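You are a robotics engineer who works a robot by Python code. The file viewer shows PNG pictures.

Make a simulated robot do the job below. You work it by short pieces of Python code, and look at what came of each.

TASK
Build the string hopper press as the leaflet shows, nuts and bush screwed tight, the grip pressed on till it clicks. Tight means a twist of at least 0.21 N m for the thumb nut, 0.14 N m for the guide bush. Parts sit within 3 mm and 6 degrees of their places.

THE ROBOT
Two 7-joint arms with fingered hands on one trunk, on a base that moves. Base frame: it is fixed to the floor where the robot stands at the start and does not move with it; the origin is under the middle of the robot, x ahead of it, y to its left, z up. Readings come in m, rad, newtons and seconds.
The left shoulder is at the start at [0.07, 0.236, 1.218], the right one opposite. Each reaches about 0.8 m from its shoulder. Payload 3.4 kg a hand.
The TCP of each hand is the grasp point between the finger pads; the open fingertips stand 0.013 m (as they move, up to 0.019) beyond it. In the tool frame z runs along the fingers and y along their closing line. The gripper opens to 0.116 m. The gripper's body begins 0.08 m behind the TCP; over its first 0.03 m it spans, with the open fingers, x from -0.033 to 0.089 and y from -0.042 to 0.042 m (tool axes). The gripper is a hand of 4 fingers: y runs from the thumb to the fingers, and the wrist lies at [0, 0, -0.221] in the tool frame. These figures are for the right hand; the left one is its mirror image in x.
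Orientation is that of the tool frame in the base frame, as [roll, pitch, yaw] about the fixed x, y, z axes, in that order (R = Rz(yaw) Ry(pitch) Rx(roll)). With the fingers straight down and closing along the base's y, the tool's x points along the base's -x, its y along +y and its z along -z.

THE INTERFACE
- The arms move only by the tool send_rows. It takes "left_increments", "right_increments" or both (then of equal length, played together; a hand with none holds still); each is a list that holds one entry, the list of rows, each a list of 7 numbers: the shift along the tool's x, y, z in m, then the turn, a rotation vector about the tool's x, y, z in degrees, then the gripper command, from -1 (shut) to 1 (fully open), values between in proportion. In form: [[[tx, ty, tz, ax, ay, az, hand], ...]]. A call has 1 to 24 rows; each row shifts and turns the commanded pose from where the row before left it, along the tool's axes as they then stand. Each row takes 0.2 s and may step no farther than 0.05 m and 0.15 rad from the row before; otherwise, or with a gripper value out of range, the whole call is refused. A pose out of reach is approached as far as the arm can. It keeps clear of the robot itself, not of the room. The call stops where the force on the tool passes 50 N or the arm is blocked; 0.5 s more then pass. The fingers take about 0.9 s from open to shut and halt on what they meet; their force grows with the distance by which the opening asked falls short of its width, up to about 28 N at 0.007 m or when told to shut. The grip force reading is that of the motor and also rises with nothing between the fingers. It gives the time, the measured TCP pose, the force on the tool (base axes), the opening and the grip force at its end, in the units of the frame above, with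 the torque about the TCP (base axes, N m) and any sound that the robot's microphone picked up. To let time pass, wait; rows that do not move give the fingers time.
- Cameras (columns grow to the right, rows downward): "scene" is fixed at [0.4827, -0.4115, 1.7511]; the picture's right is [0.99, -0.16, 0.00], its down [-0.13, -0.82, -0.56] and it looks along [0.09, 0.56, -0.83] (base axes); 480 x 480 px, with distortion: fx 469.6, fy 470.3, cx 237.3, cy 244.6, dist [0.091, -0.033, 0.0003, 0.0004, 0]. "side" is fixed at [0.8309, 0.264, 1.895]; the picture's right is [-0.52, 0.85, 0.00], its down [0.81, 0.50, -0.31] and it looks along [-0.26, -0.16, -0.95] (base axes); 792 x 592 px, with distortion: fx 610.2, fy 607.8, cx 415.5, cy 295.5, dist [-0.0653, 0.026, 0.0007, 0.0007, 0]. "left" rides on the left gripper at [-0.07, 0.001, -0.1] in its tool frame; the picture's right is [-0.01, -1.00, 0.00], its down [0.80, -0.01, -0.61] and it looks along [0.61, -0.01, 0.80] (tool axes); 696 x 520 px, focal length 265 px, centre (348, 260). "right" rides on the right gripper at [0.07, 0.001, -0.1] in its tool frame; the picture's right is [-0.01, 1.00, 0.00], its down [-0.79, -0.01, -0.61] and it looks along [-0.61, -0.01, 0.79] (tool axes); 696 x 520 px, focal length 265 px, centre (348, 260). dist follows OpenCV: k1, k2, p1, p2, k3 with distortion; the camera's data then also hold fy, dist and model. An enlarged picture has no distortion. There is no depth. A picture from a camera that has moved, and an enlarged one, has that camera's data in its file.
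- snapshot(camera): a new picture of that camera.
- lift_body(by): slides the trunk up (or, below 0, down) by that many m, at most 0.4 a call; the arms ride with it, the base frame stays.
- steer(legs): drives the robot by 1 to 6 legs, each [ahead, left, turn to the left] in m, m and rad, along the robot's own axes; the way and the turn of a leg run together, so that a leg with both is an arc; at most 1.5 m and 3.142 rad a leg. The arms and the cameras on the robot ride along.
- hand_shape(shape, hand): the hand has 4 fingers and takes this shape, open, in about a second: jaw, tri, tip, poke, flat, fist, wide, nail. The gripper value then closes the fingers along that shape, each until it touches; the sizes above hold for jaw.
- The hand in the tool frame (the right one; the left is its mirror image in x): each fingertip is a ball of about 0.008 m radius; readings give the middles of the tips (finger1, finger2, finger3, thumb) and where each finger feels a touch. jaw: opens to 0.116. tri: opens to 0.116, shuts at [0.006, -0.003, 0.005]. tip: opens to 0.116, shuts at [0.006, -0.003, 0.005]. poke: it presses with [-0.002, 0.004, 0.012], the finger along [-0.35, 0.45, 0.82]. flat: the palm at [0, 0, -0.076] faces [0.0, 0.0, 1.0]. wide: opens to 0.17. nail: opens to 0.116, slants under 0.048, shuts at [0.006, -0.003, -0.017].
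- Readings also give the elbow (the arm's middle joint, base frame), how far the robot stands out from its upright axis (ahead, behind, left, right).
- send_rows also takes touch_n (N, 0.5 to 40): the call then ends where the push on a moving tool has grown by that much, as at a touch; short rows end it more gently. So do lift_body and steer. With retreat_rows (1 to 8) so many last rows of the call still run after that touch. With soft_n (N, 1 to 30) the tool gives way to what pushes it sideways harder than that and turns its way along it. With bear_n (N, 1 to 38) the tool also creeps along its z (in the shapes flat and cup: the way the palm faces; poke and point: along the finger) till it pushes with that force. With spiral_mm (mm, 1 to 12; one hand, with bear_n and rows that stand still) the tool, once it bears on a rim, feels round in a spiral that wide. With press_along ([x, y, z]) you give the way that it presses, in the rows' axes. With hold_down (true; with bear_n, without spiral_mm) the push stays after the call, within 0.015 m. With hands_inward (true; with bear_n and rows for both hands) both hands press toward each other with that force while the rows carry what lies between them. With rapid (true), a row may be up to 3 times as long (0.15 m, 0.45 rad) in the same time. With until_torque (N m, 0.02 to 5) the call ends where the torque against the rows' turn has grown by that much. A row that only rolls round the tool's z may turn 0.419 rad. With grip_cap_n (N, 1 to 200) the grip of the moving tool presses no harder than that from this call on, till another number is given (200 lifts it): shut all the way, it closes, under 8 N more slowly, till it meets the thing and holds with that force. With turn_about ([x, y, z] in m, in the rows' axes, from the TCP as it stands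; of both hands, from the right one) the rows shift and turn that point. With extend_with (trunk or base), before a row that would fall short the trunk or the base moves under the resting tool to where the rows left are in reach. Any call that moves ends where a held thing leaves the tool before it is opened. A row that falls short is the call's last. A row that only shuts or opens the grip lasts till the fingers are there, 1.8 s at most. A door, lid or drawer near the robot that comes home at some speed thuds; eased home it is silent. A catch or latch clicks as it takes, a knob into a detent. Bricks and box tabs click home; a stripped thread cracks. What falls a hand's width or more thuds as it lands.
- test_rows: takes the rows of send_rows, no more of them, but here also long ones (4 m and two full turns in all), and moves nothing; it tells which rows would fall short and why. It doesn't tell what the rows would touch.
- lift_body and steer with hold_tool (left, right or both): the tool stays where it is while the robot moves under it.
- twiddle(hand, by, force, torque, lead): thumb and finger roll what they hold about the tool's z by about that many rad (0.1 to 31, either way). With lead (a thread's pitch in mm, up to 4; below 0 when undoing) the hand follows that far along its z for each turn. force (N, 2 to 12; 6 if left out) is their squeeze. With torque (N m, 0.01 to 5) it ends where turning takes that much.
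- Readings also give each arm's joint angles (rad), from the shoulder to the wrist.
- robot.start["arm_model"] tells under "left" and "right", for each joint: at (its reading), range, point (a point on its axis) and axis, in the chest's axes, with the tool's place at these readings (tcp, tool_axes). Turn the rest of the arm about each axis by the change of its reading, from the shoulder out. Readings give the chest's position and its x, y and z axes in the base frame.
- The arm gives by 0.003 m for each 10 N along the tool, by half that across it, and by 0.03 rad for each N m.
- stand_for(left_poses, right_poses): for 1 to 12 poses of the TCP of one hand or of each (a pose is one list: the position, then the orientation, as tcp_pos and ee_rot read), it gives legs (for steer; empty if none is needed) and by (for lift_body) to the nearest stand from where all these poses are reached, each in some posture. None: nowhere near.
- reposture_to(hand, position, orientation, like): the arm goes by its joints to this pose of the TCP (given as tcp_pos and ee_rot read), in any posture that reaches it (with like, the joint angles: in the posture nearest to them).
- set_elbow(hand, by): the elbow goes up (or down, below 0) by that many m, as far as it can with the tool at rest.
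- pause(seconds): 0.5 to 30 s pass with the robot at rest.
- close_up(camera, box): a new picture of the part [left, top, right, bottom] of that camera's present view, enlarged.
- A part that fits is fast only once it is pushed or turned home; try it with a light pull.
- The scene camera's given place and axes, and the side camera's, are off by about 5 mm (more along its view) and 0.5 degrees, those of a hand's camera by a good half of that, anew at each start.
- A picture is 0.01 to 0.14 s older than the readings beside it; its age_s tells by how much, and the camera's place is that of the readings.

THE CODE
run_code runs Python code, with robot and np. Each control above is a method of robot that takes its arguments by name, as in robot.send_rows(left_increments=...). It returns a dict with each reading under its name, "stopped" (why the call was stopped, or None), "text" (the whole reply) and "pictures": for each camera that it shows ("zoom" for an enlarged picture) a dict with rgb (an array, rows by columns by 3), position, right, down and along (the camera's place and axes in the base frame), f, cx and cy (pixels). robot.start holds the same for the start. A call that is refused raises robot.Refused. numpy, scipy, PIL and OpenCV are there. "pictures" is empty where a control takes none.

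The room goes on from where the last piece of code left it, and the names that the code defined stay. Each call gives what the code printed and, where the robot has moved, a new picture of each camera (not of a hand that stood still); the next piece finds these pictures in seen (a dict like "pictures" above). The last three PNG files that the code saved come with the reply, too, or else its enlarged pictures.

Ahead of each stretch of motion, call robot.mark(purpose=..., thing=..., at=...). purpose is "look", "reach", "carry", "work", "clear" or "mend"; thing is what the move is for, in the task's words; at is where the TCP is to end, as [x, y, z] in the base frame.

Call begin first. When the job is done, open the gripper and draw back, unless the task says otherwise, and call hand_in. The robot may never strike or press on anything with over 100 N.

Request:
begin()

```text
The code runs in /workdir/runs/start0.
time: 0.0
left_tcp_pos: [0.4693, 0.2267, 1.177]
left_ee_rot: [3.141, -0.002, -3.14]
left_force: [-0.6, 0.6, 0.1]
left_moment: [-0.02, 0.01, 0.0]
left_finger_gap: 0.116
left_grasp_force: 0.2
left_shape: jaw
left_fingertips: [[-0.0185, 0.066, 0.0048], [0.0191, 0.0662, 0.005], [0.0191, -0.0665, 0.0053], [-0.0189, -0.0658, 0.0051]]
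left_joint angles: [1.765, 0.827, -1.257, 1.644, -1.393, 2.011, -0.691]
left_elbow: [0.2701, 0.4189, 1.2671]
right_tcp_pos: [0.5097, -0.175, 1.0932]
right_ee_rot: [-3.141, -0.002, 3.142]
right_force: [-0.1, 0.7, 0.2]
right_moment: [0.01, -0.03, 0.02]
right_finger_gap: 0.1158
right_grasp_force: 0.1
right_shape: jaw
right_fingertips: [[0.0198, 0.0656, 0.0046], [-0.0187, 0.0662, 0.0056], [-0.0185, -0.0662, 0.0042], [0.0189, -0.0657, 0.0051]]
right_joint angles: [1.51, 0.648, -1.183, 1.562, -1.628, 1.918, 2.466]
right_elbow: [0.305, -0.3795, 1.215]
trunk travel left (down, up): [-0.725, 0.215]
robot x, y, heading: [-0.0006, -0.0016, -0.001]
stands out: [0.565, 0.263, 0.492, 0.454]
chest position: [0.005, 0.0011, 1.2179]
chest axes: [[1.0, 0.0, -0.0031], [0.0, 1.0, -0.0002], [0.0031, 0.0002, 1.0]]
at 0 s; pictures: scene, right, left, side
```

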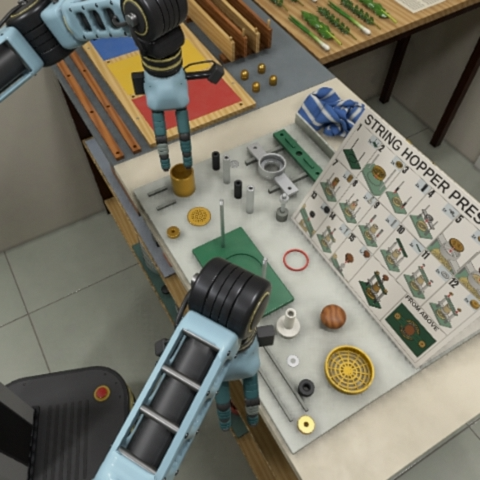

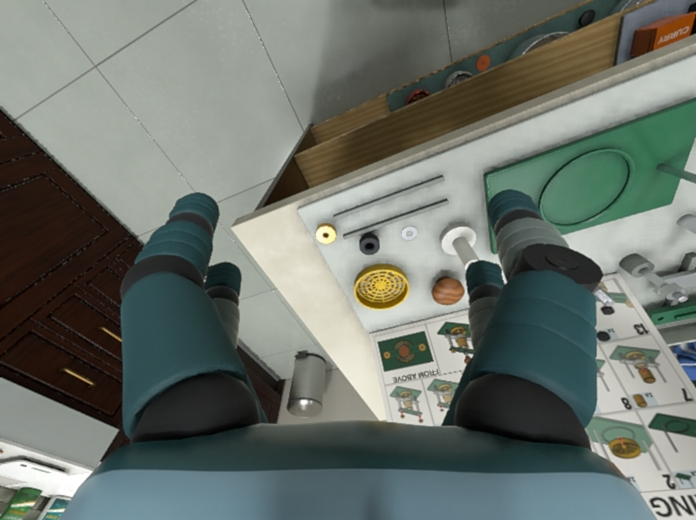

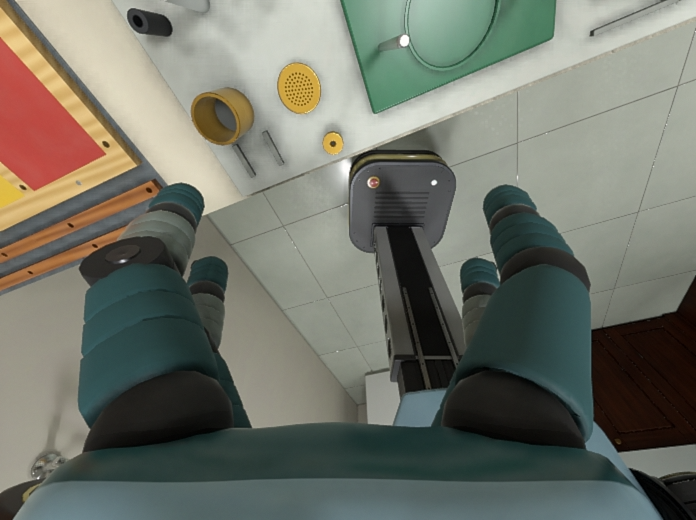

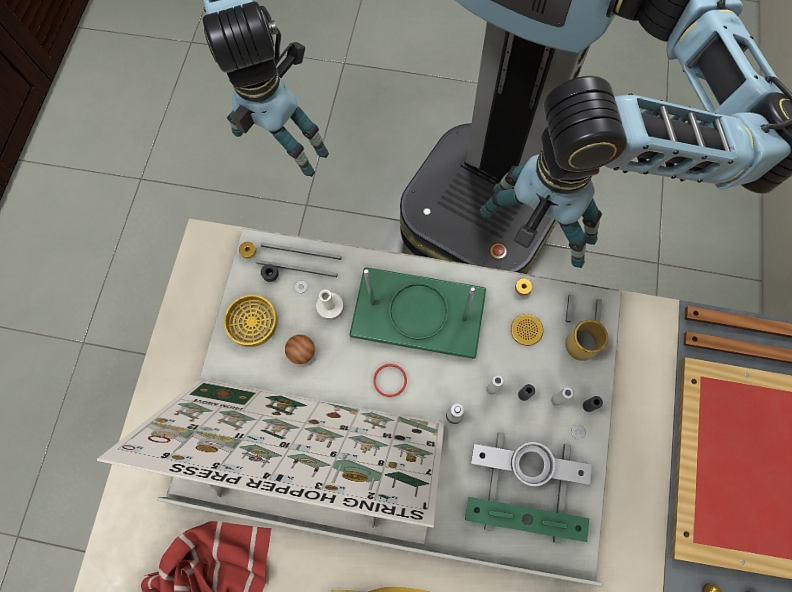

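```python
import numpy as np
from PIL import Image
print(robot.start.keys())
print(robot.start['arm_model'])
r=robot.close_up(camera='scene',box=[290,100,480,380])
print(r['text'])
z=r['pictures']['zoom']; print(z.keys(), z['rgb'].shape)
Image.fromarray(z['rgb']).save('a.png')
r=robot.close_up(camera='side',box=[90,370,450,540])
z=r['pictures']['zoom']; print(z.keys(), z['rgb'].shape)
Image.fromarray(z['rgb']).rotate(180).save('b.png')
```

```text
dict_keys(['stopped', 'text', 'time', 'left_tcp_pos', 'left_ee_rot', 'left_force', 'left_moment', 'left_finger_gap', 'left_grasp_force', 'left_shape', 'left_fingertips', 'left_joint angles', 'left_elbow', 'right_tcp_pos', 'right_ee_rot', 'right_force', 'right_moment', 'right_finger_gap', 'right_grasp_force', 'right_shape', 'right_fingertips', 'right_joint angles', 'right_elbow', 'trunk travel left (down, up)', 'robot x, y, heading', 'stands out', 'chest position', 'chest axes', 'pictures', 'arm_model'])
{'left': {'at': [1.76418, 0.82659, -1.25594, 1.64462, -1.3919, 2.01132, -0.69167], 'range': [[-1.15192, 2.96706], [-0.40143, 2.56563], [-2.56563, 2.56563], [0.03491, 2.51327], [-2.86234, 2.86234], [-2.00713, 2.00713], [-3.00197, 3.00197]], 'point': [[0.0662, 0.1689, 0.0003], [0.0662, 0.2358, 0.0004], [0.1207, 0.2962, 0.0112], [0.2658, 0.4186, 0.0492], [0.342, 0.3706, 0.0956], [0.4606, 0.2268, 0.1842], [0.4609, 0.2268, 0.1292]], 'axis': [[0.0, -1.0, -0.0002], [-0.1953, -0.0002, 0.9807], [-0.6643, -0.7357, -0.1324], [0.4091, -0.2095, -0.8881], [-0.5749, 0.6966, -0.4292], [0.7701, 0.6379, 0.0039], [-0.005, -0.0001, 1.0]], 'slides': [False, False, False, False, False, False, False], 'tcp': [0.4617, 0.2268, -0.0373], 'tool_axes': [[-1.0, -0.0002, -0.005], [-0.0002, 1.0, 0.0001], [0.005, 0.0001, -1.0]]}, 'right': {'at': [1.50884, 0.64822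, -1.18403, 1.56277, -1.62804, 1.91812, 2.46545], 'range': [[-1.15192, 2.96706], [-0.40143, 2.56563], [-2.56563, 2.56563], [0.03491, 2.51327], [-2.86234, 2.86234], [-2.00713, 2.00713], [-3.00197, 3.00197]], 'point': [[0.0662, -0.1694, 0.0003], [0.0662, -0.2363, 0.0003], [0.1315, -0.2859, -0.0036], [0.3005, -0.3803, -0.0027], [0.3801, -0.3266, 0.0292], [0.5012, -0.1752, 0.1001], [0.5015, -0.1752, 0.0451]], 'axis': [[0.0, -1.0, -0.0002], [-0.0588, 0.0002, -0.9983], [0.7958, -0.6038, -0.047], [-0.173, -0.3009, 0.9378], [0.5868, 0.7333, 0.3435], [-0.7799, 0.6259, -0.004], [0.0052, 0.0002, -1.0]], 'slides': [False, False, False, False, False, False, False], 'tcp': [0.5024, -0.1752, -0.1213], 'tool_axes': [[-1.0, 0.0001, -0.0052], [0.0001, 1.0, 0.0002], [0.0052, 0.0002, -1.0]]}}
1.73 times; it has an f, cx and cy of its own
dict_keys(['position', 'right', 'down', 'along', 'f', 'cx', 'cy', 'age_s', 'rgb']) (480, 480, 3)
dict_keys(['position', 'right', 'down', 'along', 'f', 'cx', 'cy', 'age_s', 'rgb']) (588, 792, 3)
at 0 s; pictures: a.png, b.png
```

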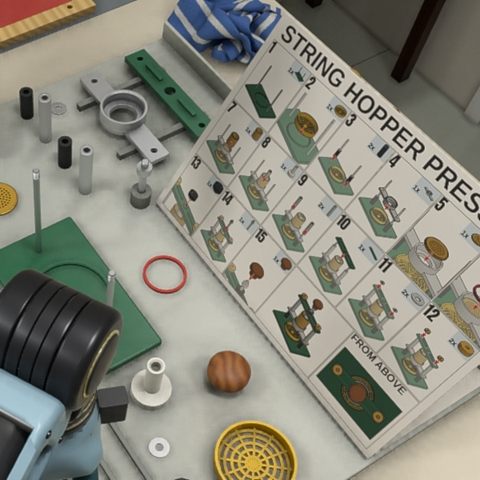

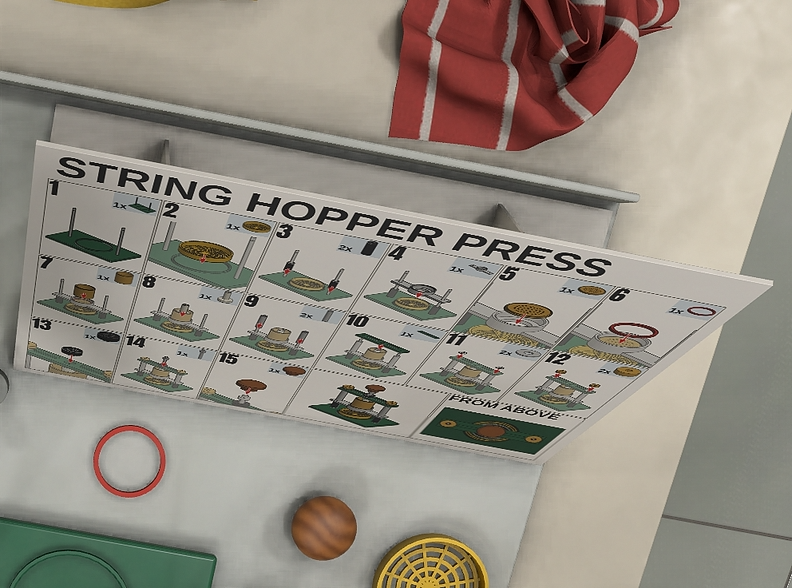

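```python
import cv2
P0=robot.start['pictures']
for k,v in P0.items(): print(k,{a:(b if a!='rgb' else b.shape) for a,b in v.items()})
def zoom(cam,box):
    return robot.close_up(camera=cam,box=[float(b) for b in box])['pictures']['zoom']
def save(img,name):
    Image.fromarray(np.ascontiguousarray(img)).save(name)
def proj(p,X):
    X=np.atleast_2d(np.array(X,float))-np.array(p['position'])
    x=X@np.array(p['right']); y=X@np.array(p['down']); z=X@np.array(p['along'])
    x=x/z;y=y/z
    fy=p.get('fy',p['f'])
    if p.get('dist') is not None:
        k1,k2,p1,p2,k3=p['dist']; r2=x*x+y*y
        s=1+k1*r2+k2*r2*r2+k3*r2**3
        x,y=x*s+2*p1*x*y+p2*(r2+2*x*x), y*s+p1*(r2+2*y*y)+2*p2*x*y
    return np.stack([p['f']*x+p['cx'],fy*y+p['cy']],1)
def ray(p,uv):
    fy=p.get('fy',p['f'])
    if p.get('dist') is not None:
        K=np.array([[p['f'],0,p['cx']],[0,fy,p['cy']],[0,0,1]])
        x,y=cv2.undistortPoints(np.array([[uv]],float),K,np.array(p['dist'],float))[0,0]
    else:
        x=(uv[0]-p['cx'])/p['f'];y=(uv[1]-p['cy'])/fy
    d=x*np.array(p['right'])+y*np.array(p['down'])+np.array(p['along'])
    return np.array(p['position'],float),d/np.linalg.norm(d)
def onz(p,uv,z):
    o,d=ray(p,uv); return o+d*(z-o[2])/d[2]
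def tri(*obs):
    A=np.zeros((3,3));b=np.zeros(3);R=[]
    for p,uv in obs:
        o,d=ray(p,uv);M=np.eye(3)-np.outer(d,d);A+=M;b+=M@o;R.append((o,M))
    X=np.linalg.solve(A,b)
    return X,[round(float(np.linalg.norm(M@(X-o))),4) for o,M in R]
np.set_printoptions(precision=4,suppress=True,linewidth=160)
ims=[zoom('scene',b)['rgb'] for b in ([330,125,410,205],[370,160,450,240],[400,205,480,285],[300,170,380,250])]
save(np.vstack([np.hstack(ims[:2]),np.hstack(ims[2:])]),'a.png')
ims=[zoom('scene',b)['rgb'] for b in ([340,210,420,290],[385,245,465,325],[310,220,390,300],[370,285,450,365])]
save(np.vstack([np.hstack(ims[:2]),np.hstack(ims[2:])]),'b.png')
```

```text
scene {'position': array([ 0.4827, -0.4115,  1.7511]), 'right': array([ 0.9872, -0.1594,  0.    ]), 'down': array([-0.1317, -0.8159, -0.5629]), 'along': array([ 0.0897,  0.5557, -0.8265]), 'f': 469.6, 'cx': 237.3, 'cy': 244.6, 'fy': 470.3, 'dist': array([ 0.091 , -0.033 ,  0.0003,  0.0004,  0.    ]), 'model': 'radial', 'age_s': 0.1, 'rgb': (480, 480, 3)}
right {'position': array([ 0.4398, -0.1745,  1.1941]), 'right': array([ 9.7e-03,  1.0e+00, -9.0e-04]), 'down': array([ 0.7959, -0.0071,  0.6055]), 'along': array([ 0.6054, -0.0066, -0.7959]), 'f': 264.7, 'cx': 348.0, 'cy': 260.0, 'age_s': 0.108, 'rgb': (520, 696, 3)}
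left {'position': array([0.5393, 0.2269, 1.278 ]), 'right': array([ 0.0092, -1.    , -0.0011]), 'down': array([-0.7932, -0.008 ,  0.6088]), 'along': array([-0.6089, -0.0047, -0.7932]), 'f': 264.7, 'cx': 348.0, 'cy': 260.0, 'age_s': 0.11, 'rgb': (520, 696, 3)}
side {'position': array([0.8309, 0.264 , 1.895 ]), 'right': array([-0.522 ,  0.8529,  0.    ]), 'down': array([ 0.812,  0.497, -0.306]), 'along': array([-0.261 , -0.1597, -0.952 ]), 'f': 610.2, 'cx': 415.5, 'cy': 295.5, 'fy': 607.8, 'dist': array([-0.0653,  0.026 ,  0.0007,  0.0007,  0.    ]), 'model': 'radial', 'age_s': 0.107, 'rgb': (592, 792, 3)}
at 0 s; pictures: a.png, b.png
```

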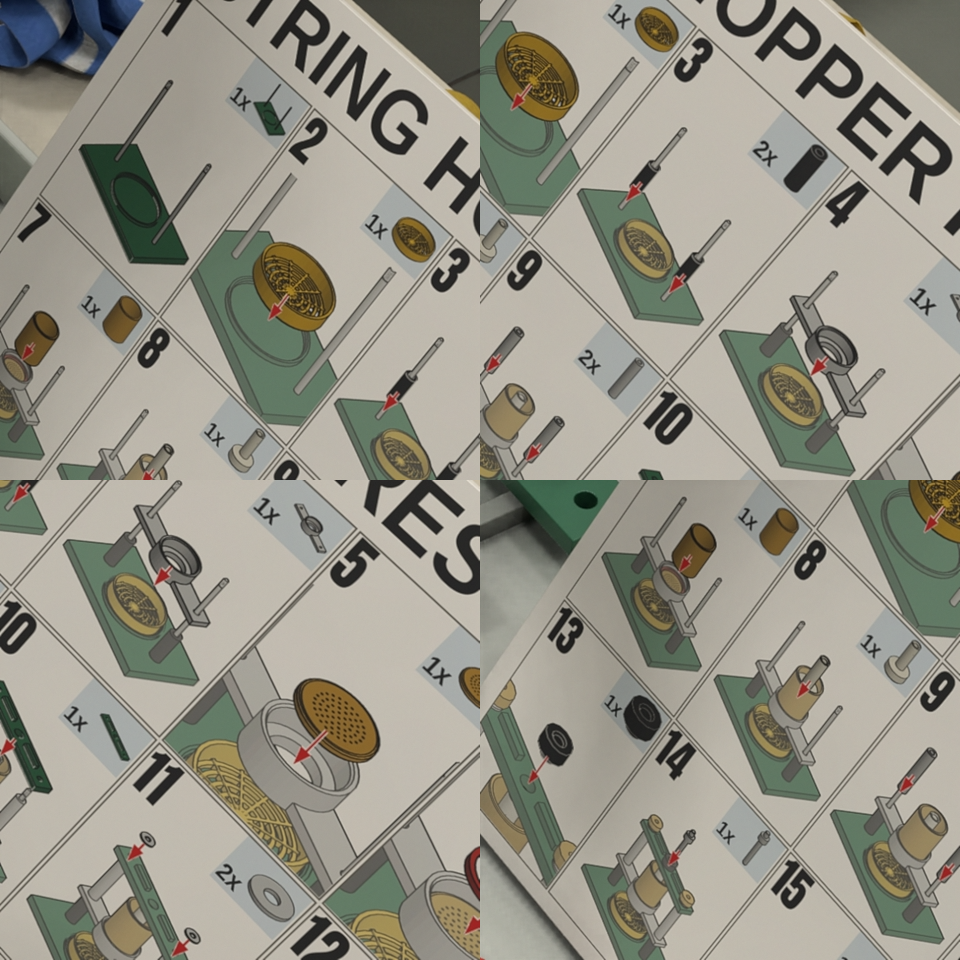

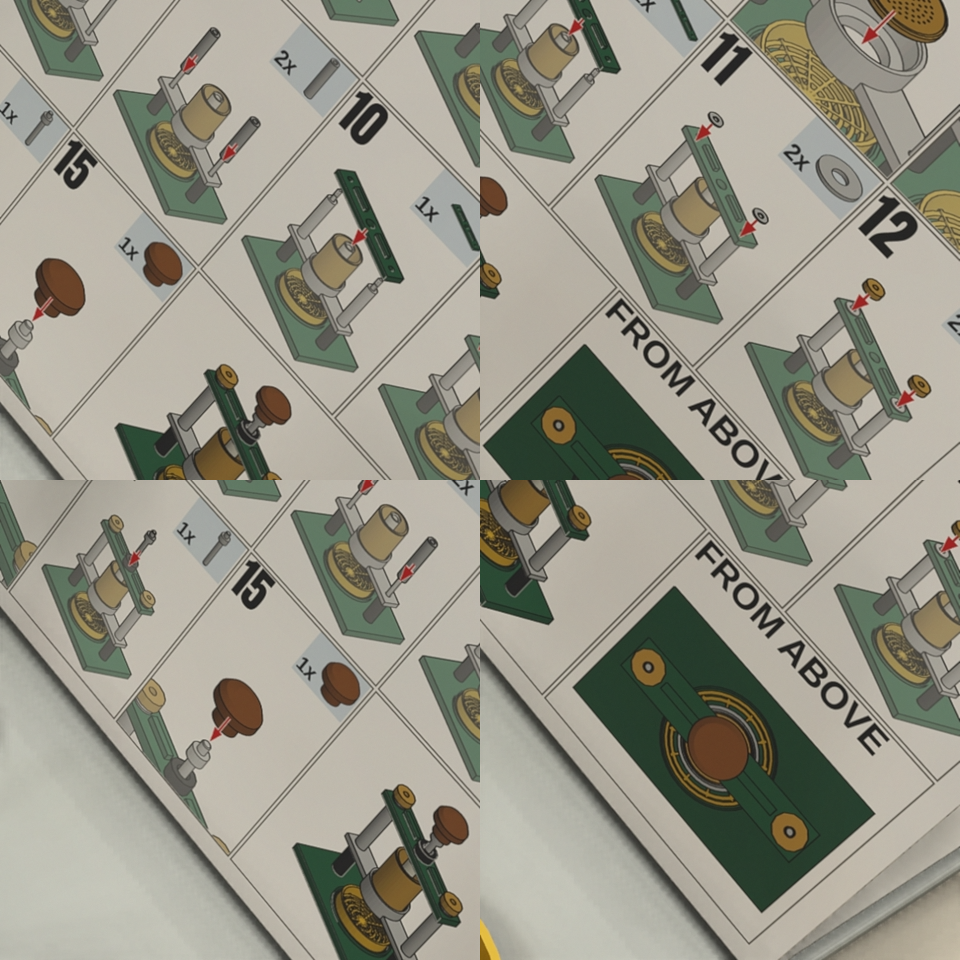

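```python
S=P0['scene'];D=P0['side']
TL,e1=tri((S,(365,104)),(D,(436,526)))
BL,e2=tri((S,(294,230)),(D,(443,422)))
BR,e3=tri((S,(417,367)),(D,(197,383)))
print(TL,BL,BR,e1,e2,e3)
ux=(BR-BL);W=np.linalg.norm(ux);ux/=W
uy=(BL-TL);uy-=ux*(uy@ux);H=np.linalg.norm(uy);uy/=H
print(W,H)
def rect(cam,O,ux,uy,w,h,res):
    # one zoom covering the rectangle
    c=np.array([O,O+ux*w,O+uy*h,O+ux*w+uy*h])
    uv=proj(P0[cam],c)
    Hh,Ww=P0[cam]['rgb'].shape[:2]
    b=[max(0,uv[:,0].min()),max(0,uv[:,1].min()),min(Ww,uv[:,0].max()),min(Hh,uv[:,1].max())]
    z=zoom(cam,b)
    gx,gy=np.meshgrid(np.arange(0,w,res),np.arange(0,h,res))
    X=O+gx.reshape(-1,1)*ux+gy.reshape(-1,1)*uy
    q=proj(z,X).astype(np.float32)
    return cv2.remap(z['rgb'],q[:,0].reshape(gx.shape),q[:,1].reshape(gx.shape),cv2.INTER_CUBIC)
O=BL-uy*H
save(rect('scene',O,ux,uy,W,H,0.0004),'a.png')
```

```text
[0.8553 0.306  1.123 ] [0.7185 0.2406 0.8201] [ 0.8773 -0.1475  0.8574] [0.0016, 0.0016] [0.0106, 0.0106] [0.0014, 0.0014]
0.4210158939044502 0.3382278847321639
at 0 s; pictures: a.png
```

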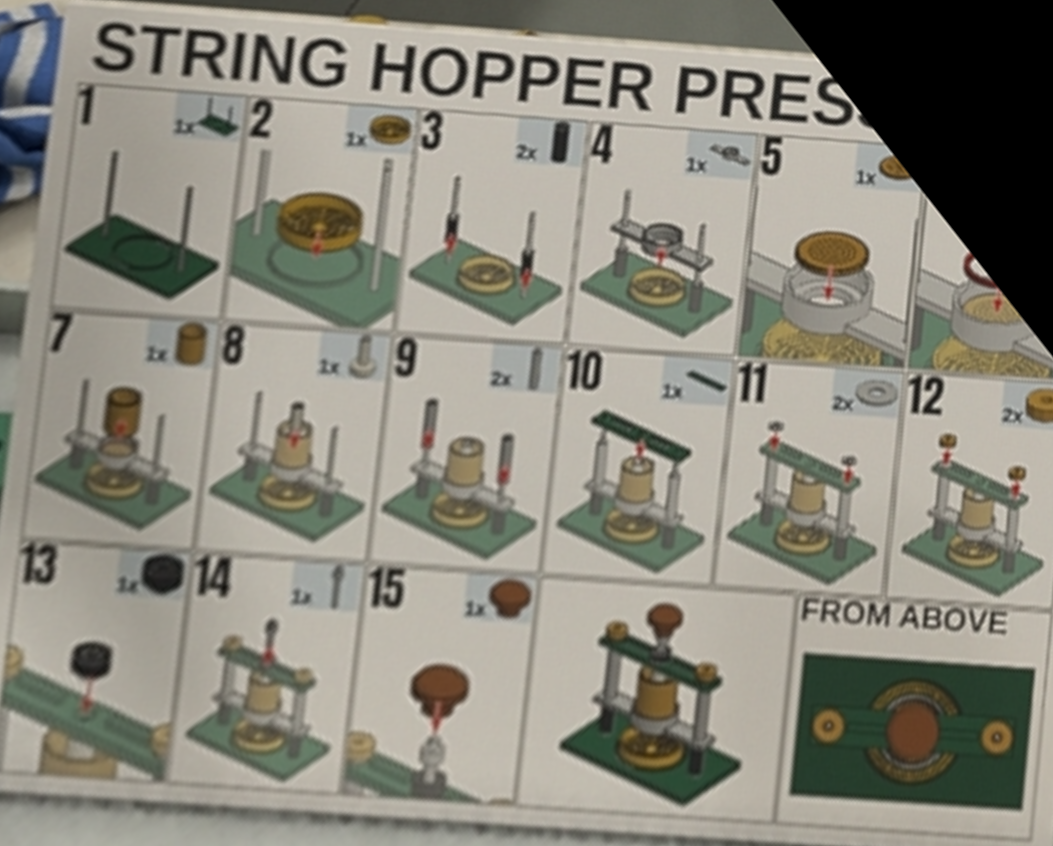

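```python
def panel(x0,y0,x1,y1,cam='scene',res=0.00014):
    return rect(cam,O+ux*x0*0.0004+uy*y0*0.0004,ux,uy,(x1-x0)*0.0004,(y1-y0)*0.0004,res)
def hs(ims):
    h=max(i.shape[0] for i in ims)
    return np.hstack([np.pad(i,((0,h-i.shape[0]),(0,0),(0,0))) for i in ims])
def vs(ims):
    w=max(i.shape[1] for i in ims)
    return np.vstack([np.pad(i,((0,0),(0,w-i.shape[1]),(0,0))) for i in ims])
save(vs([hs([panel(225,100,415,330),panel(400,110,590,340),panel(570,120,760,350)]),hs([panel(735,130,925,370),panel(30,310,220,545),panel(200,320,390,555)])]),'a.png')
save(vs([hs([panel(370,335,560,570),panel(540,345,730,580),panel(0,540,190,790)]),hs([panel(165,550,355,800),panel(340,560,540,810),panel(530,580,790,820)])]),'b.png')
save(hs([panel(735,130,925,370,'side'),panel(900,130,1120,380,'side')]),'c.png')
```

```text
at 0 s; pictures: a.png, b.png, c.png
```

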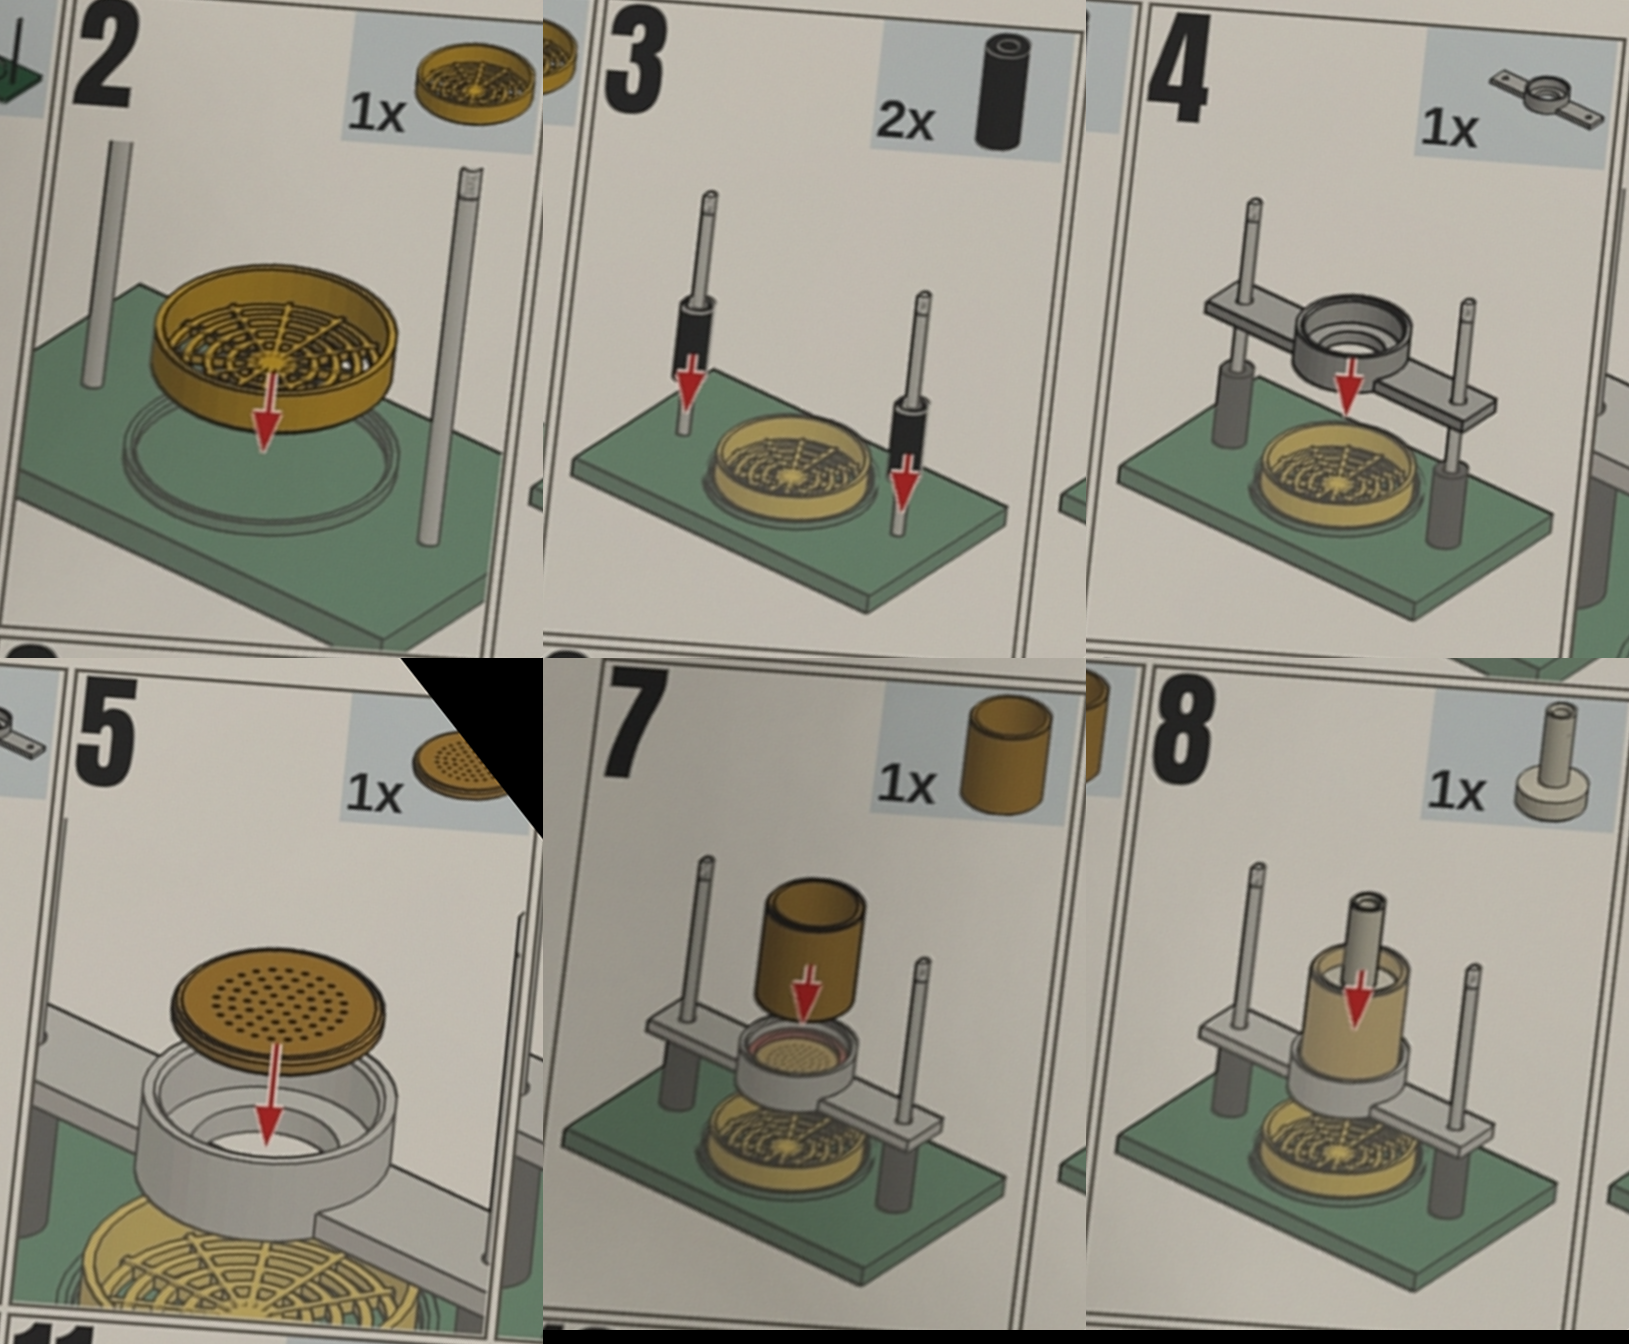

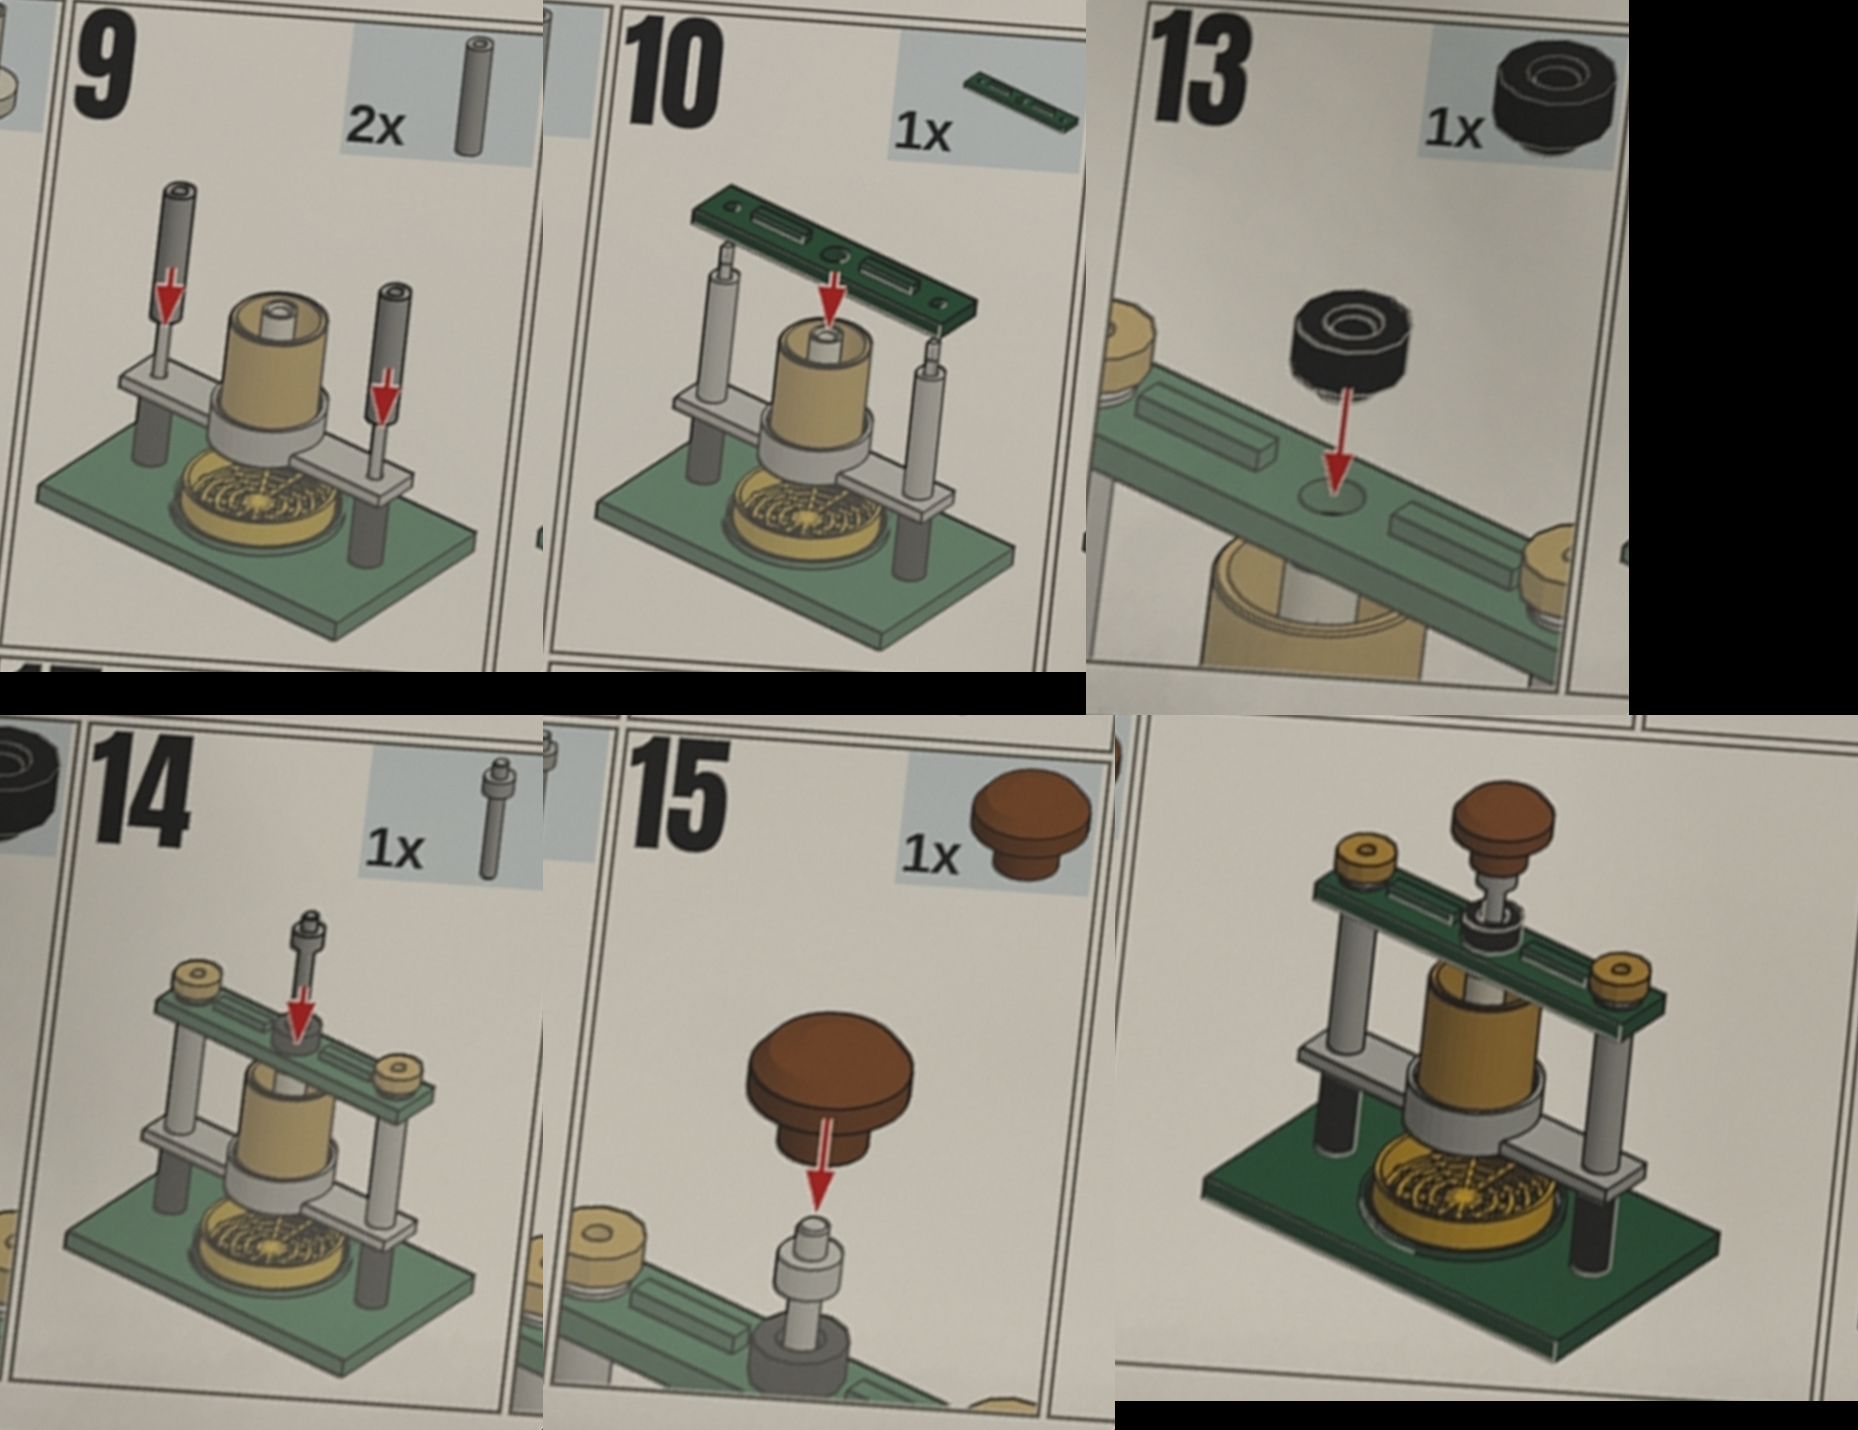

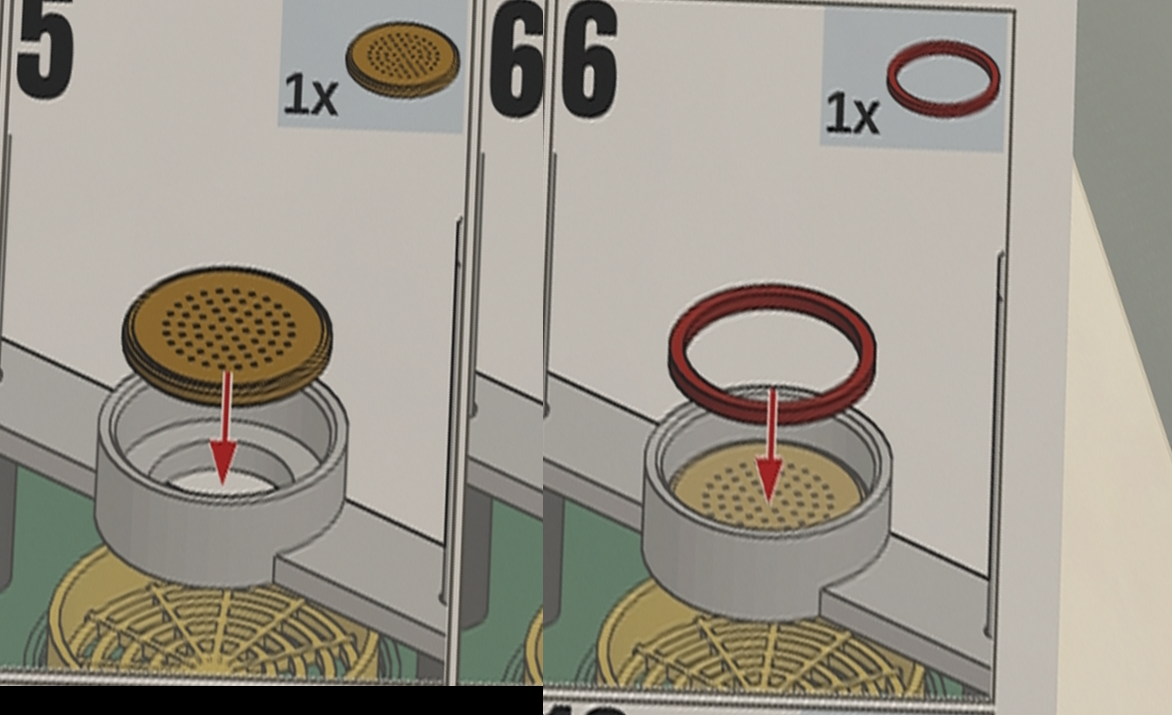

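```python
Z={}
Z['d1']=zoom('side',[215,230,365,342]);Z['d2']=zoom('side',[340,255,500,375]);Z['d3']=zoom('side',[490,270,622,369])
save(Z['d1']['rgb'],'a.png');save(Z['d2']['rgb'],'b.png');save(Z['d3']['rgb'],'c.png')
```

```text
at 0 s; pictures: a.png, b.png, c.png
```

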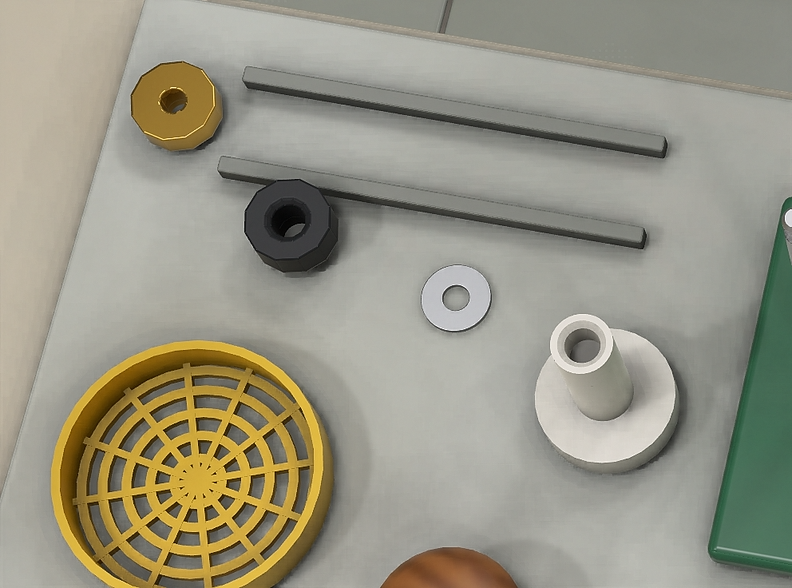

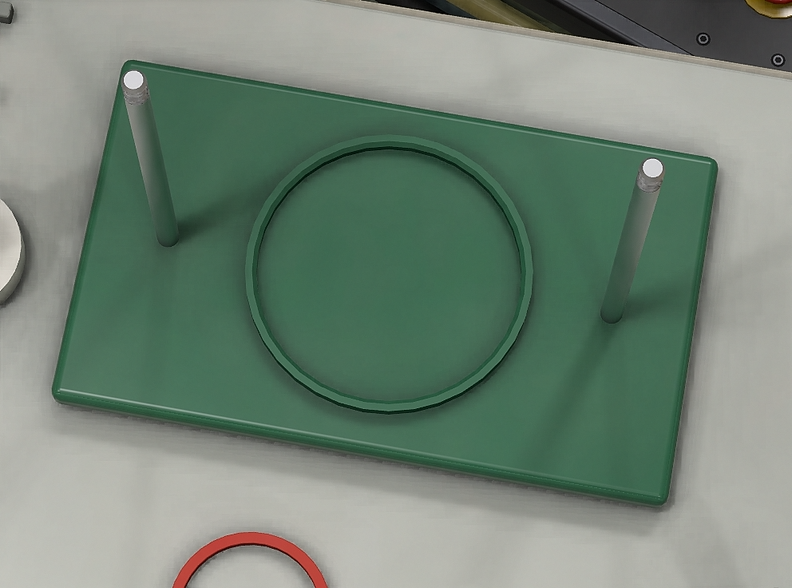

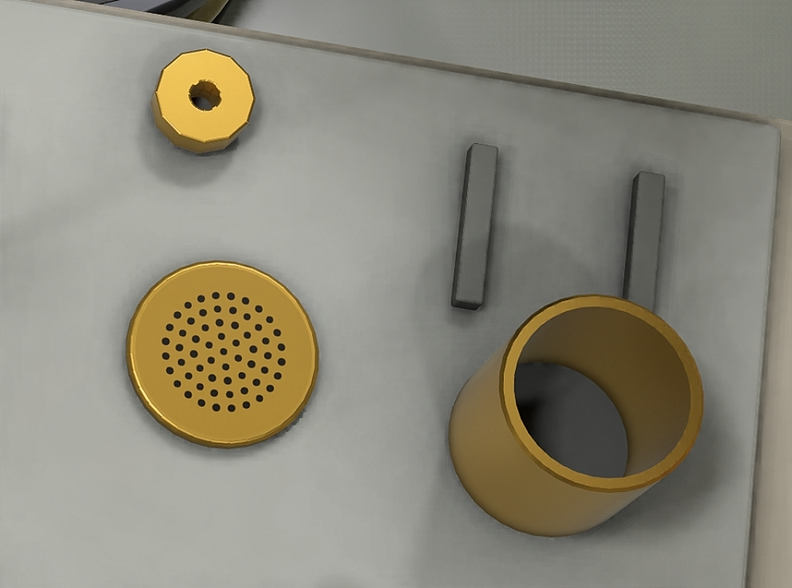

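```python
Z['d4']=zoom('side',[478,360,610,459]);Z['d5']=zoom('side',[450,425,610,545]);Z['d6']=zoom('side',[355,345,487,444])
save(Z['d4']['rgb'],'a.png');save(Z['d5']['rgb'],'b.png');save(Z['d6']['rgb'],'c.png')
```

```text
at 0 s; pictures: a.png, b.png, c.png
```

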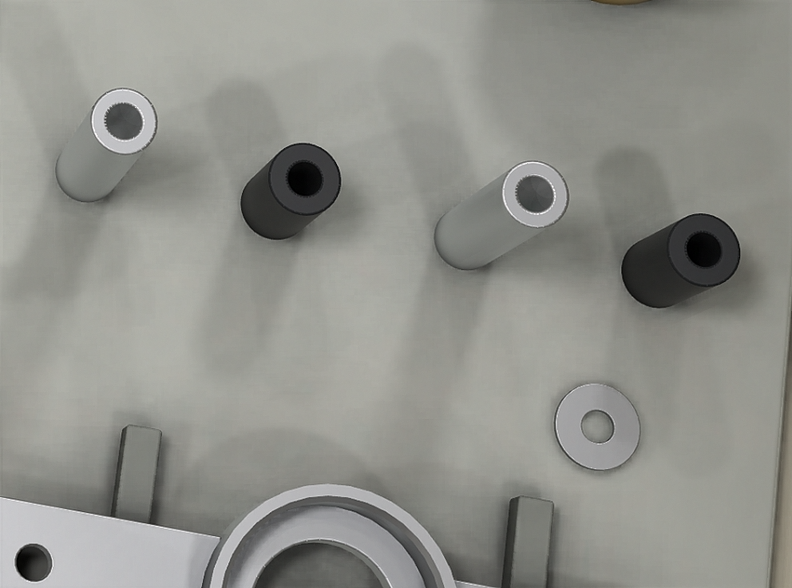

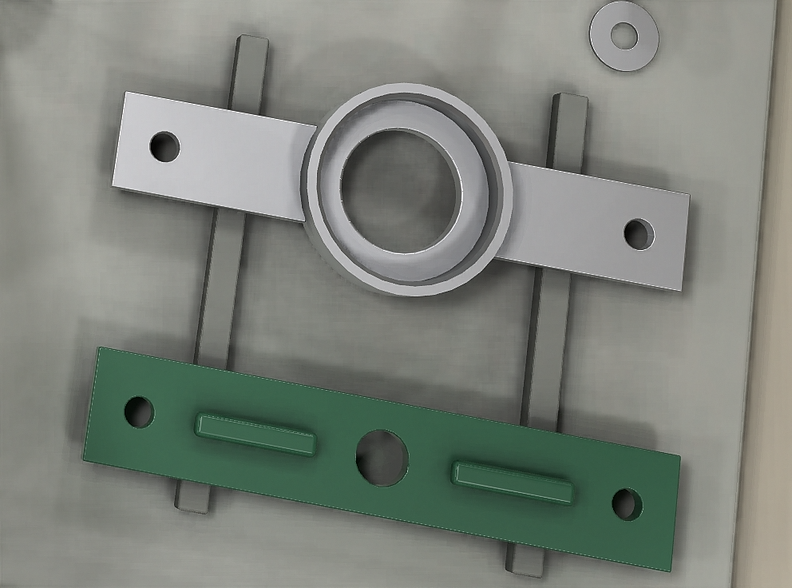

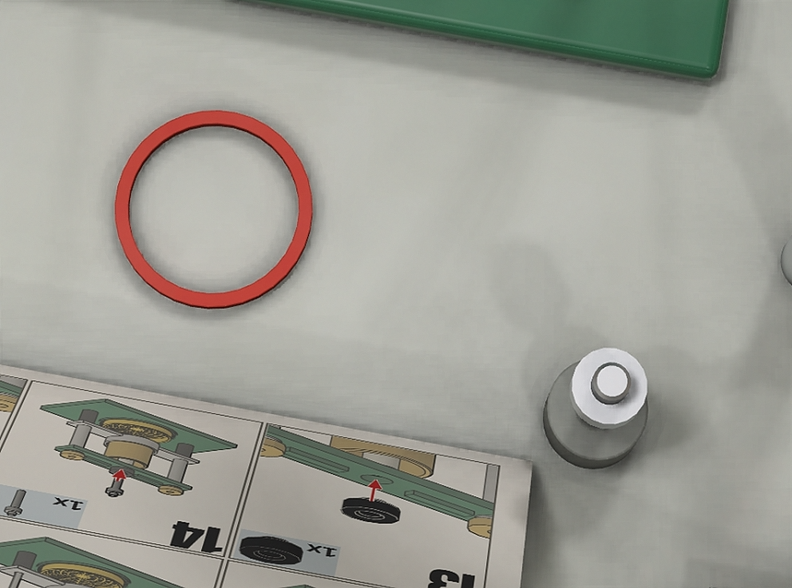

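```python
bx={'s1':[140,160,220,240],'s2':[195,140,275,220],'s3':[245,120,325,200],'s4':[185,190,265,270],'s5':[245,190,325,270],'s6':[240,245,320,325],'s7':[270,295,350,375],'s8':[265,360,345,440],'s9':[305,325,385,405]}
for k,b in bx.items(): Z[k]=zoom('scene',b)
save(hs([Z[k]['rgb'] for k in ('s1','s2','s3')]),'a.png')
save(hs([Z[k]['rgb'] for k in ('s4','s5','s6')]),'b.png')
save(hs([Z[k]['rgb'] for k in ('s7','s8','s9')]),'c.png')
```

```text
at 0 s; pictures: a.png, b.png, c.png
```

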